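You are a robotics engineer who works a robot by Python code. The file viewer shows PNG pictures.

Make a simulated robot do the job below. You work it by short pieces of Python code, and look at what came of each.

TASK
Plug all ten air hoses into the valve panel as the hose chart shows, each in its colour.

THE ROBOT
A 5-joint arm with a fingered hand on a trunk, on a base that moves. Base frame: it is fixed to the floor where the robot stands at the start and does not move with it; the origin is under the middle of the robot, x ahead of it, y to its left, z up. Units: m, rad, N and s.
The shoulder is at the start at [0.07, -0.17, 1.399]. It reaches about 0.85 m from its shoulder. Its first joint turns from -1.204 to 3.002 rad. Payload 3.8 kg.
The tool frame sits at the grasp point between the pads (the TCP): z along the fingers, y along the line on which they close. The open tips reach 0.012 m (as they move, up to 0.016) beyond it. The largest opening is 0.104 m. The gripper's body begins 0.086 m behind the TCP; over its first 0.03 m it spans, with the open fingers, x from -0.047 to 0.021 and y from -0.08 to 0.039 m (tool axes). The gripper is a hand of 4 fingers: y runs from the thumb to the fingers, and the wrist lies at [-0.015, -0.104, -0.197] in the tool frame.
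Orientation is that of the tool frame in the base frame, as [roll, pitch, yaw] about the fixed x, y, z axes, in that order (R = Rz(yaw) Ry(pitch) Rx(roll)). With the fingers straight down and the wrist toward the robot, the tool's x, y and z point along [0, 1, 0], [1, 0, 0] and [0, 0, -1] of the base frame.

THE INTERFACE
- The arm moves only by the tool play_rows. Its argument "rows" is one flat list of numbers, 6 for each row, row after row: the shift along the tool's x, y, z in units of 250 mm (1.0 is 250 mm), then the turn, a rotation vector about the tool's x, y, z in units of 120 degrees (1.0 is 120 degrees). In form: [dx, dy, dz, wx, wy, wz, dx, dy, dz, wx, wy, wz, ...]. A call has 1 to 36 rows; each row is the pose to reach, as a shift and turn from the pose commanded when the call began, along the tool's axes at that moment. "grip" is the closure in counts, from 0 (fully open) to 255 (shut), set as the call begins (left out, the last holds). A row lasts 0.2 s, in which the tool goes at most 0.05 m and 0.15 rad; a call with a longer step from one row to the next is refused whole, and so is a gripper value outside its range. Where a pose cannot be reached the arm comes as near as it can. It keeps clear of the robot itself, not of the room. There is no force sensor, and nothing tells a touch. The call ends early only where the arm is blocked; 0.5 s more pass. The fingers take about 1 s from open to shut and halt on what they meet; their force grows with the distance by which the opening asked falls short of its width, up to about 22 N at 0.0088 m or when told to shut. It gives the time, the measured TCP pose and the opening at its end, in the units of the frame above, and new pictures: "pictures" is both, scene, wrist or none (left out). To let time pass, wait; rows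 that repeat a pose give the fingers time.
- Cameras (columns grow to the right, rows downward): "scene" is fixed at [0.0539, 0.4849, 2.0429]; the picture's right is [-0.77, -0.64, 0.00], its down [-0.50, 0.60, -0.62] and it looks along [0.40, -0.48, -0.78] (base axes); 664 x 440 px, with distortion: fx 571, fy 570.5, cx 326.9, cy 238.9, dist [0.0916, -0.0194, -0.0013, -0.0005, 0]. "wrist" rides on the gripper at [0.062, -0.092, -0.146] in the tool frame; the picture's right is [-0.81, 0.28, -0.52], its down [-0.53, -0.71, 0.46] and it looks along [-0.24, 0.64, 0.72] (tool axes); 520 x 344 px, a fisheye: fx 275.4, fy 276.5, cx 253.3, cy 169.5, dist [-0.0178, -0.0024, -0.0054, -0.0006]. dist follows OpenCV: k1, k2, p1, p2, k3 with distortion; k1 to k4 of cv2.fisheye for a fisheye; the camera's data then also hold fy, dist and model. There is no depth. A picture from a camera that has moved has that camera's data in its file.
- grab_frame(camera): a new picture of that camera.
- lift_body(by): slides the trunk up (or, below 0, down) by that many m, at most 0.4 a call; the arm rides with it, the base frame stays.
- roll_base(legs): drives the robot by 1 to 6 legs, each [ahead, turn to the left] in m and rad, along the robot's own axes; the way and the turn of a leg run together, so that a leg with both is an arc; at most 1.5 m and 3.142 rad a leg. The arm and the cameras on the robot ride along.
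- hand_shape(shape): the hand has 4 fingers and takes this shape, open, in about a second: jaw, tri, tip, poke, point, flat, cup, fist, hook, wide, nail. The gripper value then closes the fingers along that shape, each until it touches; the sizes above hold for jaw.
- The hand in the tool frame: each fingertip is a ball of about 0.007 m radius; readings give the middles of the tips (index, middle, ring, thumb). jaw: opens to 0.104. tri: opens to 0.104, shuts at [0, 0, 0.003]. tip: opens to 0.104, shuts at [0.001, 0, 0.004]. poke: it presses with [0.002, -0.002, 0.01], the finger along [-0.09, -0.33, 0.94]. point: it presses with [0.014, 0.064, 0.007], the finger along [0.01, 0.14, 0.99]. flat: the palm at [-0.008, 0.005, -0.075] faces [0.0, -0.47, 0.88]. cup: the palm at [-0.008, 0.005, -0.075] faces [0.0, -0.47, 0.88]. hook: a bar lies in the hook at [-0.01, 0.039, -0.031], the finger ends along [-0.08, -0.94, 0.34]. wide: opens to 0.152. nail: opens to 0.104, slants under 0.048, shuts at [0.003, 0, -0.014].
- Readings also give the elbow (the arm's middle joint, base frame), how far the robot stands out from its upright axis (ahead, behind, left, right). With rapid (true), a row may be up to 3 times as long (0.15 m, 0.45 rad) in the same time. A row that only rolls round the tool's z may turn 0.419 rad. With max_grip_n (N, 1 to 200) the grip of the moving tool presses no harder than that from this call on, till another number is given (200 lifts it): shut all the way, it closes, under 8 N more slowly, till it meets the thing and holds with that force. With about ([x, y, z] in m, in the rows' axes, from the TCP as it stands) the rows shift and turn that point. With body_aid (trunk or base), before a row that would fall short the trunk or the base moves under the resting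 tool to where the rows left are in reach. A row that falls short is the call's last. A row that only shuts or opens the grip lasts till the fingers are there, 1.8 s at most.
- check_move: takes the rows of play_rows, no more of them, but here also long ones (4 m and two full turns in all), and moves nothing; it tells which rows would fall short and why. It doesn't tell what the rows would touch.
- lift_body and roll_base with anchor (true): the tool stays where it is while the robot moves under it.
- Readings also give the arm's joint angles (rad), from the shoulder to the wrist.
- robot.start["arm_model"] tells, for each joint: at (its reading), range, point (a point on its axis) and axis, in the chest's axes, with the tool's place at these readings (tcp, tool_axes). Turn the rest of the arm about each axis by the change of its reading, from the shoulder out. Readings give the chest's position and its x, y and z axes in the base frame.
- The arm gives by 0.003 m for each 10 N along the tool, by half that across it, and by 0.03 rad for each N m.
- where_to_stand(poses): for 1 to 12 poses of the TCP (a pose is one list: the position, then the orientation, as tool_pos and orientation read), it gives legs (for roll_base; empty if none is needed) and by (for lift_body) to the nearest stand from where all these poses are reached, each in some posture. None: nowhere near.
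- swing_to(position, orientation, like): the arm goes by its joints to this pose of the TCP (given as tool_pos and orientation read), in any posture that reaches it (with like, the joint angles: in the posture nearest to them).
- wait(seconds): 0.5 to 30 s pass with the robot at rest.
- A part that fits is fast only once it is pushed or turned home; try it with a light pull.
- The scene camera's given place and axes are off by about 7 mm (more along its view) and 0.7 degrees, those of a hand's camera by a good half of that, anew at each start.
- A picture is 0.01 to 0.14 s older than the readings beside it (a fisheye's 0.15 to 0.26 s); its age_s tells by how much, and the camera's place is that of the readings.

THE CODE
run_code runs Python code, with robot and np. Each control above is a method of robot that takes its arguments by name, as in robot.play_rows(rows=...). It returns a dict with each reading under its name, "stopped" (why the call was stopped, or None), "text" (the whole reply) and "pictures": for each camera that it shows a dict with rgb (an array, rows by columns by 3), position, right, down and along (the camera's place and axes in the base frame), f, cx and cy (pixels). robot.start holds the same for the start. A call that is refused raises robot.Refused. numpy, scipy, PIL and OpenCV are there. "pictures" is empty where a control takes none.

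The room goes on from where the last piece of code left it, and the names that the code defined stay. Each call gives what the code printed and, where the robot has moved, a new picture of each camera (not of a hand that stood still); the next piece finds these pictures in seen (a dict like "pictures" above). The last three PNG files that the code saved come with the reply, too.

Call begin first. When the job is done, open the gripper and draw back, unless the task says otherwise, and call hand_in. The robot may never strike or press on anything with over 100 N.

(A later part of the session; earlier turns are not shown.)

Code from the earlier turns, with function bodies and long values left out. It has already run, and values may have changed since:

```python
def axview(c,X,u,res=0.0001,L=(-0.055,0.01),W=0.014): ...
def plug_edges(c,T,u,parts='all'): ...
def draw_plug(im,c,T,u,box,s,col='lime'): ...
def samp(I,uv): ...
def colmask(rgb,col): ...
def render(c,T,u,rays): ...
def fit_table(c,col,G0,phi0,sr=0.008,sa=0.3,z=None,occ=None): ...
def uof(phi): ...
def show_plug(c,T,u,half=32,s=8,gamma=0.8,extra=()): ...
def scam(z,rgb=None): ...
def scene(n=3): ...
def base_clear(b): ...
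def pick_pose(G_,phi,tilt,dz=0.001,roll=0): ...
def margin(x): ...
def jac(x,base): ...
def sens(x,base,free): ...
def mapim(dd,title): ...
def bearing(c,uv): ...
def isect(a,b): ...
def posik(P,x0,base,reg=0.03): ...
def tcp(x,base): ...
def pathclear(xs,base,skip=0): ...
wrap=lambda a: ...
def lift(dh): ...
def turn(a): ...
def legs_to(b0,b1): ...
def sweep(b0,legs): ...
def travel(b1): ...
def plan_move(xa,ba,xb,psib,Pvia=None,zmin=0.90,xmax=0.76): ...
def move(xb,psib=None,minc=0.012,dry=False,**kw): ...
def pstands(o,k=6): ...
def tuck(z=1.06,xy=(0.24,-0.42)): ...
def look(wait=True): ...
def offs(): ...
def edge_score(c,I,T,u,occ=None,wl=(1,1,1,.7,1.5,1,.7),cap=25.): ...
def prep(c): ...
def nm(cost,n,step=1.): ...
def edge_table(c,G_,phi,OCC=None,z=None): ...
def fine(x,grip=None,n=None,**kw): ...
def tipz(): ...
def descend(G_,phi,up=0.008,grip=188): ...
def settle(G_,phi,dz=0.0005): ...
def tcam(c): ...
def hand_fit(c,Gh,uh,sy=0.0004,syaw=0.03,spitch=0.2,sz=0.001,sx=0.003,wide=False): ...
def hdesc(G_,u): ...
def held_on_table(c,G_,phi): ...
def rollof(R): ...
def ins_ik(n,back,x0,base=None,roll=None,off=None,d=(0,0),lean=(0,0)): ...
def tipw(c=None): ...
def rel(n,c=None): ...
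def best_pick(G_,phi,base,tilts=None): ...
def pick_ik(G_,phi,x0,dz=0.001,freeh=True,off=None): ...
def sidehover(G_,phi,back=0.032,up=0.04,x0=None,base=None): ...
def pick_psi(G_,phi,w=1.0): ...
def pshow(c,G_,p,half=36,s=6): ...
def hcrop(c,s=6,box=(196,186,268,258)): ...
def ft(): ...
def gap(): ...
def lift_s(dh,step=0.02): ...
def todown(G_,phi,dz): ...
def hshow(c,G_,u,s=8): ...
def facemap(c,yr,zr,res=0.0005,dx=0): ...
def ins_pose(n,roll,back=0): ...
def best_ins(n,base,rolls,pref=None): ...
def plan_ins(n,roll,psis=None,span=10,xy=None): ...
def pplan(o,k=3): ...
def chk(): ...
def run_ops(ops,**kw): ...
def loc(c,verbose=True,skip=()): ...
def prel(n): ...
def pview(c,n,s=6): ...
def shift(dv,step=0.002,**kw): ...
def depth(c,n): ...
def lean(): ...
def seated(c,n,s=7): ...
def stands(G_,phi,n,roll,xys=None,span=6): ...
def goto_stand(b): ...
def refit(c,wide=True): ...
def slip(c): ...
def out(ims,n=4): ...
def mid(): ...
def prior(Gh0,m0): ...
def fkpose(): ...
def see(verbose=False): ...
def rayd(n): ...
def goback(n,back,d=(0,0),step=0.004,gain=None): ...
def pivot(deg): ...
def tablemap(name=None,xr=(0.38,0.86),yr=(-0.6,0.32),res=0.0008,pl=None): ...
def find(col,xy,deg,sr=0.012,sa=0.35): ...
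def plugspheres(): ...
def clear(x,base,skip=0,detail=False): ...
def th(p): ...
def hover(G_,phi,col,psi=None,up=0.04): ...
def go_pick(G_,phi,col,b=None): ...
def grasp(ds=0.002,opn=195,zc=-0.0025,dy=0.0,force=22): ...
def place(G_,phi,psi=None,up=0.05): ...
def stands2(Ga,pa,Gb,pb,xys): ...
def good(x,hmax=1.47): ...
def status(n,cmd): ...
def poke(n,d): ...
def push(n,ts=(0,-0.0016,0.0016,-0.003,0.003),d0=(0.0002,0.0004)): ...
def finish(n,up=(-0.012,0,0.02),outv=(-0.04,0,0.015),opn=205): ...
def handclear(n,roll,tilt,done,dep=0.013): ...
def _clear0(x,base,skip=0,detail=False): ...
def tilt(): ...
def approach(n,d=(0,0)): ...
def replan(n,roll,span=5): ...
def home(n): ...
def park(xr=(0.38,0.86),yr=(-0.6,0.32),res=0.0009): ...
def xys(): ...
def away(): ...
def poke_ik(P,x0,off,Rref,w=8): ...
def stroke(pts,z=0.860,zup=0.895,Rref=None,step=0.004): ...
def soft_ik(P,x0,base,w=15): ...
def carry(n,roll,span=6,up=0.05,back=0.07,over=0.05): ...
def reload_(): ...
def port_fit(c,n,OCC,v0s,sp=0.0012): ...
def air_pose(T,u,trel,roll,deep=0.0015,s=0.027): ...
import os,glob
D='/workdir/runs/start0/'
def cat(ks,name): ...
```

View /workdir/runs/start0/a2.txt

```text
     1	#### 10
     2	
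     3	PROF=[(0,0),(-.0008,.0019),(-.0028,.0028),(-.009,.0028),(-.009,.0057),(-.017,.0057),(-.017,.0059),(-.0347,.0059),(-.0347,.0037),(-.0435,.0026)]
     4	def plug_edges(c,T,u,parts='all'):
     5	    """model edge points (3D), with a second point giving the outward normal, and a label"""
     6	    d=T-0.02*u-c['position']; d/=np.linalg.norm(d); w=np.cross(u,d); w/=np.linalg.norm(w); n=np.cross(u,w)
     7	    if n@d>0: n=-n
     8	    P=[];Q=[];L=[]; back=(d@u)>0; e=0.0005
     9	    for lab,s0,s1,r0,r1,k in [(0,-.003,-.0075,.0028,.0028,4),(1,-.0098,-.0165,.0057,.0057,5),(2,-.018,-.034,.0059,.0059,10),(3,-.038,-.043,.0034,.0027,3)]:
    10	        for t in np.linspace(0,1,k):
    11	            for sg in(1,-1):
    12	                x=T+u*(s0+(s1-s0)*t)+sg*w*(r0+(r1-r0)*t); P.append(x); Q.append(x+sg*w*e); L.append(lab)
    13	    up=u-(u@d)*d; up/=np.linalg.norm(up)
    14	    for a in np.linspace(-1.2,1.2,7):
    15	        m=up*np.cos(a)+w*np.sin(a); x=T-u*.0028+m*.0028; P.append(x); Q.append(x+m*e); L.append(0)
    16	    for lab,s,r,sn in [(4,-.017,.0059,1),(5,-.009,.0057,1 if back else -1),(6,-.0347,.0059,-1 if back else 1)]:
    17	        for a in np.linspace(-1.15,1.15,8):
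    18	            if lab!=4 and abs(a)<0.6 and (lab==6 or not back): continue
    19	            x=T+u*s+r*(sn*n*np.cos(a)+w*np.sin(a)); P.append(x); Q.append(x+u*e*(1 if lab!=6 else -1)); L.append(lab)
    20	    return np.array(P),np.array(Q),np.array(L)
    21	def draw_plug(im,c,T,u,box,s,col='lime'):
    22	    P,Q,L=plug_edges(c,T,u); uv=proj(c,P); d=ImageDraw.Draw(im)
    23	    for x,y in uv:
    24	        X=(x+.5-box[0])*s; Y=(y+.5-box[1])*s; d.ellipse([X-1,Y-1,X+1,Y+1],fill=col)
    25	def samp(I,uv):
    26	    from scipy.ndimage import map_coordinates
    27	    return np.stack([map_coordinates(I[...,k],[uv[:,1],uv[:,0]],order=1,mode='nearest') for k in range(I.shape[2])],1)
    28	def colmask(rgb,col):
    29	    I=rgb.astype(np.float32); r,gr,b=I[...,0],I[...,1],I[...,2]; s=I.sum(2)+15
    30	    if col=='red': return np.clip(((r-(gr+b)/2)/s+.05)/.35,0,1)
    31	    if col=='blue': return np.clip(((b-r)/s-.09)/.25,0,1)
    32	    if col=='yellow': return np.clip((((r+gr)/2-b)/s+.05)/.3,0,1)
    33	    if col=='black':
    34	        v=I.mean(2); m=cv2.medianBlur(v.astype(np.uint8),51).astype(np.float32); m=np.maximum(m,np.percentile(v,60)*.8)
    35	        return np.clip((1-v/m-.25)/.45,0,1)*(1-np.clip(((b-r)/s-.1)/.1,0,1))
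    36	def render(c,T,u,rays):
    37	    """soft sleeve+tail+hose-stub silhouette for unit rays; collar hides sleeve when seen from the front"""
    38	    o=c['position']-T; ou=o@u; du=rays@u; op=o-ou*u; dp=rays-du[:,None]*u
    39	    a=(dp**2).sum(1); t0=-(dp@op)/a; dist=np.sqrt(np.maximum(op@op-t0*t0*a,0)); s0=ou+t0*du
    40	    px=np.linalg.norm(o)/c['f']*0.55; sg=lambda x:1/(1+np.exp(-np.clip(x/px*1.8,-30,30)))
    41	    sa=np.sqrt(a.mean())
    42	    def cyl(r,sA,sB,capA):
    43	        h=np.sqrt(np.maximum(r*r-dist**2,0)/a)*du; sin_=s0-h; sout=s0+h
    44	        hi=np.maximum(sin_,sout); lo=np.minimum(sin_,sout)
    45	        front=sg((sA-(lo if capA else sin_))*sa)
    46	        return sg(r-dist)*front*sg((hi-sB)*sa)
    47	    m=cyl(.0059,-.017,-.0347,False)
    48	    m=np.maximum(m,cyl(.0032,-.035,-.0435,True)); m=np.maximum(m,cyl(.002,-.043,-.05,True))
    49	    return m,dist,s0
    50	def fit_table(c,col,G0,phi0,sr=0.008,sa=0.3,z=None,occ=None):
    51	    """G = sleeve middle (26 mm behind the tip)"""
    52	    from scipy.optimize import minimize
    53	    z=ZA if z is None else z
    54	    M=colmask(c['rgb'],col); G0=np.array([G0[0],G0[1],z]); uv0=proj(c,G0); rad=int((0.028+sr)*c['f']/np.linalg.norm(G0-c['position'])*1.2)+2
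    55	    H,W=M.shape; ys,xs=np.mgrid[max(0,int(uv0[1])-rad):min(H,int(uv0[1])+rad),max(0,int(uv0[0])-rad):min(W,int(uv0[0])+rad)]
    56	    ok=np.ones(xs.shape,bool) if occ is None else occ[ys,xs]==0
    57	    xs=xs[ok]; ys=ys[ok]; rays=ray(c,np.c_[xs,ys]); m=M[ys,xs]
    58	    def cost(v):
    59	        u=np.array([np.cos(v[2]),np.sin(v[2]),0]); T=np.array([v[0],v[1],z])+u*.026
    60	        r,_,_=render(c,T,u,rays); return -(r*(m-0.45)).sum()
    61	    k=max(1,int(round(sr/0.003))); st_=[(G0[0]+i*sr/k,G0[1]+j*sr/k,phi0+a) for i in range(-k,k+1) for j in range(-k,k+1) for a in np.linspace(-sa,sa,2*int(np.ceil(sa/.3))+1)]
    62	    v=np.array(min(st_,key=cost)); sc=np.array([.002,.002,.1])
    63	    s=minimize(lambda q:cost(v+q*sc),np.zeros(3),method='Nelder-Mead',options=dict(initial_simplex=np.r_[np.zeros((1,3)),np.eye(3)],xatol=.01,fatol=.01))
    64	    v=v+s.x*sc; return np.array([v[0],v[1],z]),v[2]
    65	def uof(phi): return np.array([np.cos(phi),np.sin(phi),0])
    66	def show_plug(c,T,u,half=32,s=8,gamma=0.8,extra=()):
    67	    uv=proj(c,T-0.02*u); box=(int(uv[0])-half,int(uv[1])-half,int(uv[0])+half,int(uv[1])+half)
    68	    im=crop(c,box,s,grid=10,gamma=gamma,marks=extra); draw_plug(im,c,T,u,box,s); return im
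    69	
    70	#### 11
    71	
    72	GT=np.array([0.0007,0,0.0035])
    73	OBST=np.array([[.445,-.537],[.46,.28],[.50,.36],[.50,.5],[.50,.7],[.45,-.75]])
    74	def base_clear(b):
    75	    P=(OBST-np.array(b[:2]))@Rz(b[2])[:2,:2]
    76	    return (boxd(P,(-.272,-.309),(.30,.309))-0.03).min()
    77	def pick_pose(G_,phi,tilt,dz=0.001,roll=0):
    78	    R=Rgrasp(phi,tilt,roll); return np.array([G_[0],G_[1],ZA+dz])-R@GT,R
    79	def ins_pose(n,roll,tilt=np.radians(30),back=0):
    80	    R=Rgrasp(HP,tilt,roll); return PORT[n]-NP[:,0]*(0.017+back)-R@GT,R
    81	def margin(x): return min((x[:5]-LO).min(),(HI-x[:5]).min())
    82	def jac(x,base):
    83	    p,R=fkw(x,base); J=np.zeros((6,6))
    84	    for i in range(6):
    85	        y=x.copy(); y[i]+=1e-4; p2,R2=fkw(y,base); M=R2@R.T
    86	        J[:3,i]=(p2-p)/1e-4; J[3:,i]=np.array([M[2,1]-M[1,2],M[0,2]-M[2,0],M[1,0]-M[0,1]])/2e-4
    87	    return J
    88	def sens(x,base,free):
    89	    """at fixed trunk: joint motion and turn about the free axis per metre of TCP shift"""
    90	    J=jac(x,base); A=np.c_[J[:,:5],-np.r_[0,0,0,free]]
    91	    try: S=np.linalg.solve(A,np.r_[np.eye(3),np.zeros((3,3))])
    92	    except: return 1e9,1e9
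    93	    return np.linalg.norm(S[:5],2),np.linalg.norm(S[5])
    94	def good(x,hmax=1.47): return margin(x)>0.08 and 1.12<x[5]<hmax and x[2]>0.45 and abs(x[1])>0.2
    95	def best_pick(G_,phi,base,tilts=(30,26,34)):
    96	    o=[]
    97	    for t in tilts:
    98	        p,R=pick_pose(G_,phi,np.radians(t))
    99	        for x in ik_all(p,R,base):
   100	            if good(x,1.45) and clear(x,base,4)>0.008:
   101	                sj,sf=sens(x,base,R[:,1]); o.append((abs(t-30)*.15+sj*.05+sf*.1+max(0,.25-margin(x))*5,x,t))
   102	        if o: break
   103	    return min(o,key=lambda a:a[0]) if o else None
   104	def best_ins(n,base,rolls,pref=None):
   105	    o=[]; pref=np.mean(rolls) if pref is None else pref
   106	    for r in rolls:
   107	        p,R=ins_pose(n,np.radians(r))
   108	        for x in ik_all(p,R,base):
   109	            if good(x) and clear(x,base,2)>-0.002:
   110	                sj,sf=sens(x,base,NP[:,0]); o.append((abs(r-pref)*.03+sj*.05+sf*.1+max(0,.25-margin(x))*5,x,r))
   111	    return min(o,key=lambda a:a[0]) if o else None
   112	BG=[(x,y,np.radians(a)) for x in (-0.1,-0.04,0.02,0.08,0.14) for y in np.arange(-0.5,0.45,0.06) for a in range(-10,131,5)]
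   113	BG=[b for b in BG if base_clear(b)>0.02]
   114	
   115	#### 12
   116	
   117	def posik(P,x0,base,reg=0.03):
   118	    return solve(lambda p,R:p+R@GT-P,x0,base,reg=reg)
   119	def tcp(x,base): p,R=fkw(x,base); return p+R@GT
   120	def pathclear(xs,base,skip=0): return min(clear(x,base,skip) for x in xs)
   121	
   122	#### 13
   123	
   124	import itertools
   125	wrap=lambda a:(a+np.pi)%(2*np.pi)-np.pi
   126	def lift(dh):
   127	    if abs(dh)>0.0015: upd(robot.lift_body(by=float(np.clip(dh,-.4,.4))))
   128	def turn(a):
   129	    if abs(a)>0.004: upd(robot.roll_base(legs=[[0,float(a)]]))
   130	def legs_to(b0,b1):
   131	    d=np.array(b1[:2])-b0[:2]; L=np.linalg.norm(d)
   132	    if L<0.012: return [[[0,wrap(b1[2]-b0[2])]]]
   133	    o=[]
   134	    for s in(1,-1):
   135	        a=np.arctan2(s*d[1],s*d[0]); o.append([[0,wrap(a-b0[2])],[s*L,0],[0,wrap(b1[2]-a)]])
   136	    return sorted(o,key=lambda l:abs(l[0][1])+abs(l[2][1]))
   137	def sweep(b0,legs):
   138	    b=np.array(b0,float); o=[b.copy()]
   139	    for L,a in legs:
   140	        n=int(max(abs(L)/.03,abs(a)/.06))+1
   141	        for i in range(n): b=b+[L/n*np.cos(b[2]+a/n/2),L/n*np.sin(b[2]+a/n/2),a/n]; o.append(b.copy())
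   142	    return o
   143	def tuck(z=1.07,xy=(0.20,-0.36)):
   144	    P=Rz(g.base[2])@np.array([*xy,z])+[g.base[0],g.base[1],0]; best=None
   145	    for s in (g.x,np.r_[-.9,1.5,2.3,-.5,1.5,g.x[5]],np.r_[-.5,1.5,2.2,-.5,1.7,g.x[5]]):
   146	        x,e=posik(P,s,g.base); xs=jpath(g.x,x,g.base)
   147	        if e<0.02 and pathclear(xs,g.base)>0.015 and min(tcp(v,g.base)[2] for v in xs)>min(g.p[2],z)-0.03: best=x; break
   148	    if best is None: raise Exception('no tuck')
   149	    goj(best,0.015)
   150	def travel(b1):
   151	    for legs in legs_to(g.base,b1)[:1]:
   152	        bs=sweep(g.base,legs); cb=min(base_clear(b) for b in bs); ca=min(clear(g.x,b) for b in bs)
   153	        if cb>0.0 and ca>0.04: break
   154	    else: raise Exception('travel blocked %s %s %s'%(legs,cb,ca))
   155	    legs=[[float(a),float(b)] for a,b in legs if abs(a)+abs(b)>0.004]
   156	    if legs: upd(robot.roll_base(legs=legs))
   157	    if abs(wrap(b1[2]-g.base[2]))>0.012: turn(wrap(b1[2]-g.base[2]))
   158	def plan_move(xa,ba,xb,psib,Pvia=None,zmin=0.90,xmax=0.76):
   159	    """stages of arm / lift / turn from (xa,ba) to (xb,heading psib); TCP kept near a line"""
   160	    bb=np.array([ba[0],ba[1],psib]); Pa=tcp(xa,ba); Pb=tcp(xb,bb)
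   161	    K=int(np.ceil(max(abs(psib-ba[2])/0.22,abs(xb[5]-xa[5])/0.09,np.abs(xb-xa)[:5].max()/0.6,1)))
   162	    ops=[]; x=xa.copy(); b=np.array(ba,float); worst=1; dev=0
   163	    for k in range(1,K+1):
   164	        t=k/K; bk=np.array([ba[0],ba[1],ba[2]+(psib-ba[2])*t]); xn=xa+(xb-xa)*t; P=Pa+(Pb-Pa)*t
   165	        if Pvia is not None: P=P+4*t*(1-t)*np.array(Pvia)
   166	        xk=xb.copy() if k==K else posik(P,xn,bk)[0]
   167	        best=None
   168	        for perm in itertools.permutations('alt'):
   169	            y=x.copy(); c=b.copy(); o=[]; S=[]
   170	            for op in perm:
   171	                if op=='a':
   172	                    y2=np.r_[xk[:5],y[5]]; S+=[(v,c.copy()) for v in jpath(y,y2,c)]; y=y2; o.append(('a',y2.copy()))
   173	                elif op=='l' and abs(xk[5]-y[5])>1e-4: y=y.copy(); y[5]=xk[5]; S.append((y,c.copy())); o.append(('l',xk[5]))
   174	                elif op=='t' and abs(bk[2]-c[2])>1e-4:
   175	                    S.append((y,(c+bk)/2)); c=bk.copy(); S.append((y,c)); o.append(('t',bk[2]))
   176	            T=np.array([tcp(*s) for s in S]); cl=min(clear(*s) for s in S)
   177	            dv=np.linalg.norm(T-(P+tcp(x,b))/2,axis=1).max()
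   178	            sc=dv+20*max(0,0.035-cl)+10*max(0,zmin-T[:,2].min())+10*max(0,T[:,0].max()-xmax)
   179	            if best is None or sc<best[0]: best=(sc,o,cl,T)
   180	        ops+=best[1]; worst=min(worst,best[2]); x=xk; b=bk
   181	        dev=np.vstack([dev,best[3]]) if k>1 else best[3]
   182	    return ops,worst,dev
   183	def run_ops(ops,**kw):
   184	    xs=[]; last=g.x.copy()
   185	    def flush():
   186	        nonlocal xs
   187	        if xs and not playx(xs,**kw): raise Exception('arm move failed')
   188	        xs=[]
   189	    for op,v in ops:
   190	        if op=='a':
   191	            a=xs[-1] if xs else g.x; v=np.r_[v[:5],g.x[5]]; xs+=jpath(a,v,g.base,g.sp,g.sr)
   192	        elif op=='l': flush(); lift(v-g.x[5])
   193	        else: flush(); turn(v-g.base[2])
   194	    flush()
   195	def move(xb,psib=None,minc=0.012,dry=False,**kw):
   196	    psib=g.base[2] if psib is None else psib
   197	    for via in (None,(0,0,0.06),(-0.06,0,0.04),(-0.1,0,0.08)):
   198	        ops,cl,T=plan_move(g.x,g.base,np.array(xb),psib,via,**kw)
   199	        if cl>minc and T[:,2].min()>min(0.89,g.p[2]-.01,T[-1,2]-.005) and T[:,0].max()<max(0.775,g.p[0]+.01,T[-1,0]+.005): break
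   200	    else: raise Exception('no path %s %s %s'%(cl,T.min(0),T.max(0)))
   201	    print('move',''.join(o[0] for o in ops),'clear %.3f'%cl,'box',T.min(0).round(2),T.max(0).round(2))
   202	    if not dry: run_ops(ops)
   203	g.sp=0.03; g.sr=0.11
   204	def stands(G_,phi,n,rolls,xys,pref=None,psis=np.radians(np.arange(0,121,4))):
   205	    o=[]
   206	    for xy in xys:
   207	        bs=[(xy[0],xy[1],a) for a in psis]; bs=[b for b in bs if base_clear(b)>0.02]
   208	        pk=[(b,best_pick(G_,phi,b,(30,))) for b in bs]; pk=[a for a in pk if a[1]]
   209	        if not pk: continue
   210	        ii=[(b,best_ins(n,b,rolls,pref)) for b in bs]; ii=[a for a in ii if a[1]]
   211	        c=[(v[0]+w[0]+abs(b2[2]-b[2])*1.2+0.15*np.abs(v[1]-w[1]).sum(),b,b2[2],v,w) for b,v in pk for b2,w in ii]
   212	        if c: o.append(min(c,key=lambda a:a[0]))
   213	    o.sort(key=lambda a:a[0]); return o
   214	def pstands(o,k=6):
   215	    for a in o[:k]: print(round(a[0],2),np.round(a[1],2),round(a[2],2),a[3][1].round(2),a[4][1].round(2),a[4][2])
   216	
   217	#### 14
   218	
   219	def tuck(z=1.06,xy=(0.24,-0.42)):
   220	    P=Rz(g.base[2])@np.array([*xy,z])+[g.base[0],g.base[1],0]; best=None
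   221	    for s in (g.x,np.r_[-.9,1.5,2.3,-.5,1.5,g.x[5]],np.r_[-.5,1.5,2.2,-.5,1.7,g.x[5]]):
   222	        x,e=posik(P,s,g.base); xs=jpath(g.x,x,g.base)
   223	        if e<0.06 and pathclear(xs,g.base)>0.015 and min(tcp(v,g.base)[2] for v in xs)>min(g.p[2],z)-0.04: best=x; break
   224	    if best is None: raise Exception('no tuck')
   225	    goj(best,0.015)
   226	
   227	#### 15
   228	
   229	CN=np.array([0.062,-0.092,-0.146])
   230	def look(wait=True):
   231	    """wrist picture with the best pose estimate (tool reading and camera reading averaged)"""
   232	    if wait: upd(robot.wait(seconds=0.5))
   233	    v=robot.grab_frame(camera='wrist')['pictures']['wrist']
   234	    R2=Rof(v)@CR0.T; R=Ro.from_matrix([g.R,R2]).mean().as_matrix(); p=(g.p+v['position']-R@CN)/2
   235	    g.pe,g.Re=p,R
   236	    c=camof(p,R); c['rgb']=v['rgb']; c['tp']=p; c['tR']=R; g.c=c; return c
   237	def offs():
   238	    """model-to-true offset at the present posture"""
   239	    pm,Rm=fkw(g.x,g.base); return g.pe-pm,g.Re@Rm.T
   240	def pick_ik(G_,phi,x0,dz=0.001,freeh=True,tilt=np.radians(30),off=None):
   241	    dp,dR=off or (np.zeros(3),np.eye(3)); P=np.array([G_[0],G_[1],ZA+dz])
   242	    def res(p,R):
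   243	        p=p+dp; R=dR@R; e=Ro.from_matrix(R@Rgrasp(phi,tilt).T).as_rotvec()@Rz(phi)
   244	        return np.r_[(p+R@GT-P)*1000,e[0]*60,e[1]*8,e[2]*40]
   245	    x,e=solve(res,x0,g.base,freeh,reg=0.05); r=res(*fkw(x,g.base))
   246	    return x,np.r_[r[:3],np.degrees(r[3:]/[60,8,40])]
   247	def hover(G_,phi,up=0.04,psi=None,grip=150):
   248	    b=np.array([g.base[0],g.base[1],g.base[2] if psi is None else psi]); v=best_pick(G_,phi,b)
   249	    if v is None: raise Exception('no pick here')
   250	    x=v[1].copy(); x[5]+=up+0.06; dh=max(0,x[5]-1.485); x[5]-=dh
   251	    upd(robot.play_rows(rows=[0]*6,grip=grip))
   252	    move(x,b[2]); lift(-(0.06-dh)); g.xp=v[1]
   253	
   254	#### 16
   255	
   256	OCC0=np.zeros((344,520),np.uint8)
   257	cv2.fillPoly(OCC0,[np.array([(304,113),(328,98),(400,120),(460,145),(520,125),(520,344),(400,344),(395,305),(345,243),(292,274),(258,299),(228,322),(205,324),(204,303),(215,278),(225,268),(247,250),(257,232),(264,205),(281,184),(278,174),(259,176),(256,160),(282,131)])],1)
   258	def sidehover(G_,phi,back=0.032,up=0.04):
   259	    P=np.array([G_[0],G_[1],ZA+up])-back*uof(phi)
   260	    def res(p,R):
   261	        e=Ro.from_matrix(R@Rgrasp(phi,np.radians(30)).T).as_rotvec(); return np.r_[(p+R@GT-P)*1000,e*20]
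   262	    return solve(res,g.x,g.base,reg=0.5)[0]
   263	
   264	
```

View /workdir/runs/start0/a3.txt

```text
     1	#### 17
     2	
     3	def edge_score(c,I,T,u,occ=None,wl=(1,1,1,.7,1.5,1,.7),cap=25.):
     4	    P,Q,L=plug_edges(c,T,u); a=proj(c,P); n=proj(c,Q)-a; n/=np.linalg.norm(n,axis=1)[:,None]+1e-9
     5	    d=np.linalg.norm(samp(I,(a+.6*n)*3+1)-samp(I,(a-.6*n)*3+1),axis=1)/1.73
     6	    return (np.array(wl)[L]*cap*np.tanh(d/cap)*(1 if occ is None else occ)),a,L
     7	def prep(c): return cv2.resize(cv2.GaussianBlur(c['rgb'].astype(np.float32),(0,0),0.5),None,fx=3,fy=3,interpolation=cv2.INTER_CUBIC)
     8	def nm(cost,n,step=1.):
     9	    from scipy.optimize import minimize
    10	    return minimize(cost,np.zeros(n),method='Nelder-Mead',options=dict(initial_simplex=np.r_[np.zeros((1,n)),np.eye(n)*step],xatol=.01,fatol=.05)).x
    11	def edge_table(c,G_,phi,OCC=None,z=None):
    12	    I=prep(c); _,a,L=edge_score(c,I,G_+.026*uof(phi),uof(phi)); a=np.clip(a.round().astype(int),0,[c['rgb'].shape[1]-1,c['rgb'].shape[0]-1])
    13	    occ=None if OCC is None else (OCC[a[:,1],a[:,0]]==0)
    14	    f=lambda v:(G_+np.array([v[0],v[1],0])*.0005,phi+v[2]*.03)
    15	    def cost(v):
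    16	        Gv,pv=f(v); s,_,_=edge_score(c,I,Gv+.026*uof(pv),uof(pv)); 
    17	        if occ is not None and len(occ)==len(s): s=s*occ
    18	        return -s.sum()+3*(v**2).sum()
    19	    return f(nm(cost,3))
    20	def fine(x,grip=None,n=None,**kw):
    21	    x=np.r_[x[:5],g.x[5]]; xs=jpath(g.x,x,g.base,0.004,0.03)
    22	    if grip is not None: kw['grip']=grip
    23	    return playx(xs,**kw)
    24	def tipz(): return [round(float((g.pe+g.Re@np.array(g.r['fingertips'][i]))[2]),4) for i in (0,3)]
    25	def descend(G_,phi,up=0.008,grip=188):
    26	    x,e=pick_ik(G_,phi,np.r_[g.x[:5],g.x[5]-(g.p[2]-0.858)],off=offs()); print('pick ik',x,e.round(1))
    27	    if np.abs(e[:3]).max()>.5 or abs(e[3])>2.5 or abs(e[4])>7 or abs(e[5])>4: raise Exception('poor ik')
    28	    xs=jpath(g.x,np.r_[x[:5],g.x[5]],g.base,0.015,0.08); playx(xs,grip=grip); upd(robot.wait(seconds=.5))
    29	    lift(x[5]+up-g.x[5]); return look()
    30	
    31	#### 18
    32	
    33	OCC1=np.zeros((344,520),np.uint8)
    34	cv2.fillPoly(OCC1,[np.array([(304,113),(328,98),(400,120),(460,145),(520,125),(520,344),(400,344),(395,305),(345,243),(292,284),(240,275),(222,263),(223,247),(234,238),(260,237),(263,213),(250,214),(242,201),(256,178),(282,138)])],1)
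    35	def settle(G_,phi,dz=0.0005):
    36	    x,e=pick_ik(G_,phi,np.r_[g.x[:5],g.x[5]-0.008],dz=dz,off=offs()); print('settle',(x-g.x).round(4),e.round(1))
    37	    fine(x); lift(x[5]-g.x[5]); return look()
    38	
    39	#### 19
    40	
    41	OCC2=np.zeros((344,520),np.uint8)
    42	cv2.fillPoly(OCC2,[np.array([(304,113),(520,125),(520,344),(240,344),(227,250),(227,236),(231,228),(238,224),(258,222),(262,205),(282,138)])],1)
    43	def tcam(c):
    44	    t=camof(np.zeros(3),np.eye(3)); t['rgb']=c['rgb']; return t
    45	def hand_fit(c,Gh,uh,sy=0.0004,syaw=0.03,spitch=0.2,sz=0.001,sx=0.003,wide=False):
    46	    """plug pose in the tool frame; Gh is the sleeve middle"""
    47	    t=tcam(c); I=prep(t); ey=np.cross(np.cross(uh,[0,1,0]),uh); ey/=np.linalg.norm(ey); ez=np.cross(uh,ey)
    48	    def f(v):
    49	        u=Ro.from_rotvec(ey*v[3]*.03+ez*v[4]*.03).apply(uh); return Gh+(uh*v[0]+ey*v[1]+ez*v[2])*.0005,u
    50	    sg=np.array([sx/.0005,sy/.0005,sz/.0005,spitch/.03,syaw/.03])
    51	    def cost(v):
    52	        G_,u=f(v); s,a,L=edge_score(t,I,G_+.026*u,u,wl=(1,1,.8,0,1.6,1,0),cap=18.); a=np.clip(a.round().astype(int),0,[519,343])
    53	        return -(s*(OCC2[a[:,1],a[:,0]]==0))[L!=6].sum()+6*((v/sg)**2).sum()
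    54	    R_=(-6,-3,0,3,6) if wide else (-2,0,2)
    55	    st_=sorted([np.array([a,0,b,p,0.]) for a in R_ for b in (-2,0,2) for p in (np.arange(-14,15,2) if wide else (-4,-2,0,2,4))],key=cost)[:3]
    56	    vs=[v0+nm(lambda v:cost(v+v0),5) for v0 in st_]; v=min(vs,key=cost); G_,u=f(v)
    57	    return G_,u
    58	def hdesc(G_,u): return 'G %s tilt %.1f yaw %.1f tip %s'%((G_*1000).round(1),np.degrees(np.arctan2(u[2],u[0])),np.degrees(np.arcsin(u[1])),((G_+.026*u)*1000).round(1))
    59	def hshow(c,G_,u,s=9):
    60	    t=tcam(c); box=(196,194,256,250); im=crop(t,box,s,grid=10,gamma=.75); draw_plug(im,t,G_+.026*u,u,box,s); return im
    61	def held_on_table(c,G_,phi):
    62	    G4,p4=G_,phi
    63	    I=prep(c); f=lambda v:(G_+np.array([v[0],v[1],0])*.0005,phi+v[2]*.03)
    64	    def cost(v):
    65	        Gv,pv=f(v); s,a,L=edge_score(c,I,Gv+.026*uof(pv),uof(pv),wl=(1,1,.8,0,1.6,1,0),cap=18.); a=np.clip(a.round().astype(int),0,[519,343])
    66	        return -(s*(OCC2[a[:,1],a[:,0]]==0)).sum()+0.3*(v**2).sum()
    67	    st_=sorted([np.array([a,b,p],float) for a in range(-6,7,2) for b in range(-6,7,2) for p in(-3,0,3)],key=cost)[:3]
    68	    v=min([v0+nm(lambda v:cost(v+v0),3) for v0 in st_],key=cost); G4,p4=f(v)
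    69	    return c['tR'].T@(G4-c['tp']),c['tR'].T@uof(p4)
    70	
    71	#### 20
    72	
    73	def rollof(R):
    74	    y=NP.T@R[:,1]; return np.arctan2(-y[2],-y[1])
    75	def ins_ik(n,back,x0,base=None,roll=None,off=None,d=(0,0),lean=(0,0)):
    76	    base=g.base if base is None else base
    77	    dp,dR=off or (np.zeros(3),np.eye(3)); P=PORT[n]+NP@np.array([-back,d[0],d[1]]); a=NP@np.array([1,lean[0],lean[1]]); a/=np.linalg.norm(a); Th=g.Gh+.026*g.uh
    78	    def res(p,R):
    79	        p=p+dp; R=dR@R; r=np.r_[(p+R@Th-P)*1000,(R@g.uh-a)*100]
    80	        return r if roll is None else np.r_[r,(rollof(R)-roll)*5]
    81	    x,e=solve(res,x0,base,roll is not None,reg=0.02,hr=(1.1,1.482)); p,R=fkw(x,base)
    82	    return x,np.linalg.norm(res(p,R)[:6]),np.degrees(rollof(R))
    83	def plan_ins(n,roll,psis=None,span=10):
    84	    o=[]
    85	    for psi in (np.radians(np.arange(0,121,2)) if psis is None else psis):
    86	        b=np.array([g.base[0],g.base[1],psi])
    87	        if base_clear(b)<0.01: continue
    88	        v=best_ins(n,b,(roll,roll-span/2,roll+span/2,roll-span,roll+span),roll)
    89	        if not v: continue
    90	        x,e,r=ins_ik(n,0,v[1],b,np.radians(roll))
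    91	        if e>0.3 or abs(r-roll)>span or margin(x)<0.08: continue
    92	        xp,ep,rp=ins_ik(n,0.055,x,b); xq,eq,rq=ins_ik(n,-0.014,x,b)
    93	        if ep>2 or eq>0.3: continue
    94	        sj,sf=sens(x,b,NP[:,0])
    95	        o.append((abs(r-roll)*.06+sj*.05+sf*.1+abs(rq-r)*.1+max(0,.2-min(margin(x),margin(xp)+.05))*5+abs(psi-g.base[2])*1.0+max(0,x[5]-1.44)*10,psi,x,xp,(round(rp),round(r,1),round(rq,1))))
    96	    o.sort(key=lambda a:a[0]); return o
    97	def tipw(c=None):
    98	    p,R=(g.pe,g.Re) if c is None else (c['tp'],c['tR']); return p+R@(g.Gh+.026*g.uh),R@g.uh
    99	def rel(n,c=None):
   100	    T,u=tipw(c); e=NP.T@(T-PORT[n]); a=NP.T@u; return e,np.degrees(a[1:])
   101	
   102	#### 21
   103	
   104	def best_pick(G_,phi,base,tilts=None):
   105	    o=[]; t0=g.tilt
   106	    for t in (tilts or (t0,t0-3,t0+3)):
   107	        p,R=pick_pose(G_,phi,np.radians(t))
   108	        for x in ik_all(p,R,base):
   109	            if good(x,1.45) and clear(x,base,4)>0.008:
   110	                sj,sf=sens(x,base,R[:,1]); o.append((abs(t-t0)*.15+sj*.05+sf*.1+max(0,.25-margin(x))*5,x,t))
   111	        if o: break
   112	    return min(o,key=lambda a:a[0]) if o else None
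   113	def pick_ik(G_,phi,x0,dz=0.001,freeh=True,off=None):
   114	    dp,dR=off or (np.zeros(3),np.eye(3)); P=np.array([G_[0],G_[1],ZA+dz]); tilt=np.radians(g.tilt)
   115	    def res(p,R):
   116	        p=p+dp; R=dR@R; e=Ro.from_matrix(R@Rgrasp(phi,tilt).T).as_rotvec()@Rz(phi)
   117	        return np.r_[(p+R@GT-P)*1000,e[0]*60,e[1]*15,e[2]*40]
   118	    x,e=solve(res,x0,g.base,freeh,reg=0.05); r=res(*fkw(x,g.base))
   119	    return x,np.r_[r[:3],np.degrees(r[3:]/[60,15,40])]
   120	def sidehover(G_,phi,back=0.036,up=0.04,x0=None,base=None):
   121	    P=np.array([G_[0],G_[1],ZA+up])-back*uof(phi)
   122	    def res(p,R):
   123	        e=Ro.from_matrix(R@Rgrasp(phi,np.radians(g.tilt)).T).as_rotvec(); return np.r_[(p+R@GT-P)*1000,e*20]
   124	    return solve(res,g.x if x0 is None else x0,g.base if base is None else base,reg=0.5)[0]
   125	def pick_psi(G_,phi,w=1.0):
   126	    o=[]
   127	    for psi in np.radians(np.arange(-10,131,2)):
   128	        b=np.array([g.base[0],g.base[1],psi])
   129	        if base_clear(b)<0.01: continue
   130	        v=best_pick(G_,phi,b,(g.tilt,))
   131	        if v: o.append((v[0]+w*abs(psi-g.base[2]),psi,v[1]))
   132	    o.sort(key=lambda a:a[0]); return o
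   133	def hover(G_,phi,col,psi=None,up=0.04):
   134	    b=np.array([g.base[0],g.base[1],g.base[2] if psi is None else psi]); v=best_pick(G_,phi,b)
   135	    if v is None: raise Exception('no pick here')
   136	    x=v[1].copy(); x[5]+=up; x=sidehover(G_,phi,x0=x,base=b); dh=min(0.06,1.485-x[5]); x[5]+=dh
   137	    upd(robot.play_rows(rows=[0]*6,grip=190)); move(x,b[2]); lift(-dh); c=look()
   138	    G1,p1=fit_table(c,col,G_,phi,sr=0.006,occ=OCC1); G2,p2=edge_table(c,G1,p1,OCC1); print('plug',G2,np.degrees(p2).round(1))
   139	    return c,G2,p2
   140	def pshow(c,G_,p,half=36,s=6): return show_plug(c,G_+.026*uof(p),uof(p),half=half,s=s)
   141	def hcrop(c,s=6,box=(196,186,268,258)): return crop(c,box,s,grid=10,gamma=.75)
   142	def ft(): f=np.array(g.r['fingertips'])*1000; return 'idx %s th %s gap %.1f'%(f[0].round(1),f[3].round(1),np.linalg.norm(f[0]-f[3]))
   143	
   144	#### 22
   145	
   146	def gap(): f=np.array(g.r['fingertips']); return np.linalg.norm(f[0]-f[3])
   147	def lift_s(dh,step=0.02):
   148	    n=int(np.ceil(abs(dh)/step-1e-6)); h=g.x[5]+dh
   149	    for k in range(n): lift((h-g.x[5])/(n-k))
   150	def grasp(G2,p2,col,force=10,dz=0.0015,ds=0.0):
   151	    c=descend(G2-ds*uof(p2),p2); G3,p3=fit_table(c,col,G2,p2,sr=0.002,sa=.05,occ=OCC1); G3,p3=edge_table(c,G3,p3,OCC1); print('plug',G3,np.degrees(p3).round(1))
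   152	    ims=[pshow(c,G3,p3)]
   153	    c=settle(G3-ds*uof(p3),p3,dz=dz); print('down',g.pe,tipz(),ft())
   154	    upd(robot.play_rows(rows=[0]*6*5,grip=255,max_grip_n=force)); cg=look()
   155	    Gh0,uh0=held_on_table(cg,G3,p3); print('shut',ft(),hdesc(Gh0,uh0)); ims.append(hshow(cg,Gh0,uh0,7))
   156	    lift(0.006); lift(0.012); c=look(); g.Gh,g.uh=hand_fit(c,Gh0,uh0); print('up',ft(),hdesc(g.Gh,g.uh)); ims.append(hshow(c,g.Gh,g.uh,7))
   157	    g.ref=c
   158	    return ims
   159	
   160	#### 23
   161	
   162	def todown(G_,phi,dz):
   163	    x,e=pick_ik(G_,phi,g.x,dz=dz,freeh=False,off=offs()); fine(x); return e
   164	
   165	#### 24
   166	
   167	OCC2=np.zeros((344,520),np.uint8)
   168	cv2.fillPoly(OCC2,[np.array([(304,113),(520,125),(520,344),(232,344),(235,232),(238,221),(246,214),(258,214),(266,221),(270,212),(246,203),(250,185),(282,130)])],1)
   169	OCC1=np.zeros((344,520),np.uint8)
   170	cv2.fillPoly(OCC1,[np.array([(304,113),(520,125),(520,344),(220,344),(222,262),(232,245),(238,232),(250,228),(262,236),(267,236),(272,204),(254,202),(252,188),(282,130)])],1)
   171	def hshow(c,G_,u,s=8):
   172	    t=tcam(c); box=(200,178,276,238); im=crop(t,box,s,grid=10,gamma=.75); draw_plug(im,t,G_+.026*u,u,box,s); return im
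   173	
   174	#### 25
   175	
   176	HS=np.array([[.003,.011,-.0145,.007],[.003,-.012,-.0145,.007],[.004,.028,-.024,.008],[.004,-.031,-.022,.009],[.005,.042,-.042,.009],[-.028,.015,-.036,.01],[.005,-.035,-.05,.015],[.005,-.035,-.07,.018],[.008,.03,-.07,.013],
   177	 [-0.012,-0.005,-0.09,.036],[-0.015,-0.05,-0.13,.04],[-0.015,-0.104,-0.197,.05],[0.064,-0.098,-0.156,.022]])
   178	NF=9
   179	P0F=np.array([np.polyval(k_face,0),0,0])
   180	BOX=[((0,-.282,.914),(.1,.012,1.042)),((.006,-.224,1.04),(.1,-.048,1.064)),((0,.078,.908),(.1,.19,1.048)),((0,.088,1.04),(.1,.18,1.133)),((.01,.115,1.13),(.1,.155,1.165)),((.01,.18,.92),(.1,.235,1.12)),
   181	 ((0,-.462,.908),(.1,-.35,1.048)),((0,-.452,1.04),(.1,-.36,1.133)),((.01,-.425,1.13),(.1,-.385,1.195)),((.01,-.505,.92),(.1,-.45,1.04)),((.054,-3,0),(1,3,3))]
   182	BLO=np.array([b[0] for b in BOX]); BHI=np.array([b[1] for b in BOX])
   183	def clear(x,base,skip=0,detail=False):
   184	    P,rr,Pb=spheres(x,base)
   185	    Q=(P-P0F)@NP; dd=np.maximum(BLO[None]-Q[:,None],Q[:,None]-BHI[None]); db=(np.linalg.norm(np.maximum(dd,0),axis=2)+np.minimum(dd.max(2),0)).min(1)
   186	    dt=boxd(P,(0.39,-0.6,0.7),(1,0.34,ZT)); 
   187	    if skip: dt[:NF]=1
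   188	    d=np.min([db,dt,boxd(P,(0.465,0.335,0),(1,1.5,2.2)),boxd(P,(-1,-2,0),(1,-1.25,1.1))],0)-rr
   189	    ds=boxd(Pb[:-1],(-.15,-.16,-1.5),(.2,.16,.45))-rr[:-1]
   190	    if detail: return d
   191	    if skip==2: return min(d[NF:].min(),ds.min(),d[:NF].min()+0.008)
   192	    return min(d.min(),ds.min())
   193	def ins_pose(n,roll,back=0):
   194	    tilt=np.arctan2(g.uh[2],g.uh[0]); R=Rgrasp(HP,tilt,roll); return PORT[n]-NP[:,0]*(0.017+back)-R@g.Gh,R
   195	def best_ins(n,base,rolls,pref=None):
   196	    o=[]; pref=np.mean(rolls) if pref is None else pref
   197	    for r in rolls:
   198	        p,R=ins_pose(n,np.radians(r))
   199	        for x in ik_all(p,R,base):
   200	            if good(x) and clear(x,base,2)>0.004:
   201	                sj,sf=sens(x,base,NP[:,0]); o.append((abs(r-pref)*.03+sj*.05+sf*.1+max(0,.25-margin(x))*5,x,r))
   202	    return min(o,key=lambda a:a[0]) if o else None
   203	def plan_ins(n,roll,psis=None,span=10,xy=None):
   204	    o=[]; xy=g.base[:2] if xy is None else xy
   205	    for psi in (np.radians(np.arange(0,121,2)) if psis is None else psis):
   206	        b=np.array([xy[0],xy[1],psi])
   207	        if base_clear(b)<0.01: continue
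   208	        v=best_ins(n,b,(roll,roll-span/2,roll+span/2,roll-span,roll+span),roll)
   209	        if not v: continue
   210	        x,e,r=ins_ik(n,0,v[1],b,np.radians(roll))
   211	        if e>0.3 or abs(r-roll)>span or margin(x)<0.08: continue
   212	        xp,ep,rp=ins_ik(n,0.05,x,b); xq,eq,rq=ins_ik(n,-0.012,x,b); cl=clear(xq,b,2)
   213	        if ep>2 or eq>0.3 or cl<0.002: continue
   214	        sj,sf=sens(x,b,NP[:,0])
   215	        o.append((abs(r-roll)*.06+sj*.05+sf*.1+abs(rq-r)*.1+max(0,.2-min(margin(x),margin(xp)+.05))*5+abs(psi-g.base[2])*1.0+max(0,x[5]-1.44)*10+max(0,.01-cl)*100,psi,x,xp,(round(rp),round(float(r),1),round(float(rq),1),round(float(cl),3))))
   216	    o.sort(key=lambda a:a[0]); return o
   217	def pplan(o,k=3):
   218	    for a in o[:k]: print(round(a[0],2),round(a[1],2),a[2],a[4])
   219	
   220	#### 26
   221	
   222	g.hold=False
   223	def chk():
   224	    if g.hold and gap()<0.0175: g.hold=False; raise Exception('plug lost, gap %.4f at %s'%(gap(),g.p))
   225	def run_ops(ops,**kw):
   226	    xs=[]
   227	    def flush():
   228	        nonlocal xs
   229	        if xs and not playx(xs,**kw): raise Exception('arm move failed')
   230	        xs=[]; chk()
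   231	    for op,v in ops:
   232	        if op=='a':
   233	            a=xs[-1] if xs else g.x; v=np.r_[v[:5],g.x[5]]; xs+=jpath(a,v,g.base,g.sp,g.sr)
   234	        elif op=='l':
   235	            if abs(v-g.x[5])>0.003: flush(); lift(v-g.x[5]); chk()
   236	        elif abs(v-g.base[2])>0.008: flush(); turn(v-g.base[2]); chk()
   237	    flush()
   238	
   239	#### 27
   240	
   241	DONE=globals().get('DONE',{})
   242	def loc(c,verbose=True,skip=()):
   243	    if not c.get('b'):
   244	        rgb=c['rgb']; p_=c['tp']+BIAS; R_=c['tR']; c=camof(p_,R_); c.update(rgb=rgb,tp=p_,tR=R_,b=1); g.pe=p_; g.c=c
   245	    I=gray(c); X=[];U=[];Wt=[];N=[]
   246	    for n,P in PORT.items():
   247	        if n in DONE or n in skip: continue
   248	        d=P-c['position']; L=np.linalg.norm(d); cs=d@NP[:,0]/L
   249	        if L>0.33 or cs<0.17 or not visible(c,P,10)[0]: continue
   250	        uv=proj(c,P)
   251	        if 203<uv[0]<280 and 185<uv[1]<235: continue
   252	        o=refine_port(c,I,P,sr=0.003 if cs>.35 else 0.005)
   253	        if o is None or o[1]<4: continue
   254	        X.append(P); U.append(proj(c,o[0])); N.append(n)
   255	    if not X:
   256	        if verbose: print('loc: no ports')
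   257	        return c
   258	    X=np.array(X);U=np.array(U); g.np=len(X)
   259	    f=lambda z:(c['tp']+z[:3],Ro.from_rotvec(z[3:]).as_matrix()@c['tR'])
   260	    s=least_squares(lambda z:np.r_[(proj(camof(*f(z)),X)-U).ravel()/.2,z[:3]/.0007,z[3:]/.0017],np.zeros(6),loss='soft_l1',x_scale=1e-3)
   261	    p,R=f(s.x); c2=camof(p,R); c2.update(b=1,rgb=c['rgb'],tp=p,tR=R); g.pe,g.Re,g.c=p,R,c2
   262	    if verbose: print('loc',N,'shift',(s.x[:3]*1000).round(1),'res',np.abs(proj(c2,X)-U).max(1).round(1))
   263	    return c2
   264	def prel(n):
   265	    e,a=rel(n); print('tip mm',(e*1000).round(1),'axis deg',a.round(1),ft())
   266	def goback(n,back,d=(0,0),step=0.004,off=None):
   267	    """straight along the port axis to this standoff"""
   268	    off=off or offs(); e,a=rel(n); b0=-e[0]; k=int(np.ceil(abs(back-b0)/step-1e-6)) or 1; xs=[]; x=g.x
   269	    for t in np.linspace(0,1,k+1)[1:]:
   270	        x,err,r=ins_ik(n,b0+(back-b0)*t,x,off=off,d=d); xs.append(x)
   271	        if err>0.7: raise Exception('ik %s'%err)
   272	    pre=jpath(g.x,xs[0],g.base,0.006,0.04)
   273	    cl=pathclear(xs,g.base,2)
   274	    if cl<0.0: raise Exception('clear %s'%cl)
   275	    return playx(pre[:-1]+xs)
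   276	def pview(c,n,s=6):
   277	    uv=proj(c,PORT[n]); x0=min(int(uv[0])-22,170); y0=min(int(uv[1])-20,165); box=(x0,y0,x0+max(100,262-x0),y0+max(70,232-y0)); s=s*100/(box[2]-box[0])*1.15
   278	    im=crop(c,box,s,grid=10,gamma=.75); T,u=tipw(c); draw_plug(im,c,T,u,box,s); d=ImageDraw.Draw(im)
   279	    for a in np.linspace(0,6.28,13):
   280	        x,y=proj(c,PORT[n]+NP@np.array([0,np.cos(a),np.sin(a)])*.0042); X=(x+.5-box[0])*s; Y=(y+.5-box[1])*s; d.ellipse([X-1,Y-1,X+1,Y+1],fill='red')
   281	    return im
   282	
   283	BIAS=np.array([-.0003,-.0004,-.0005])
   284	
   285	
```

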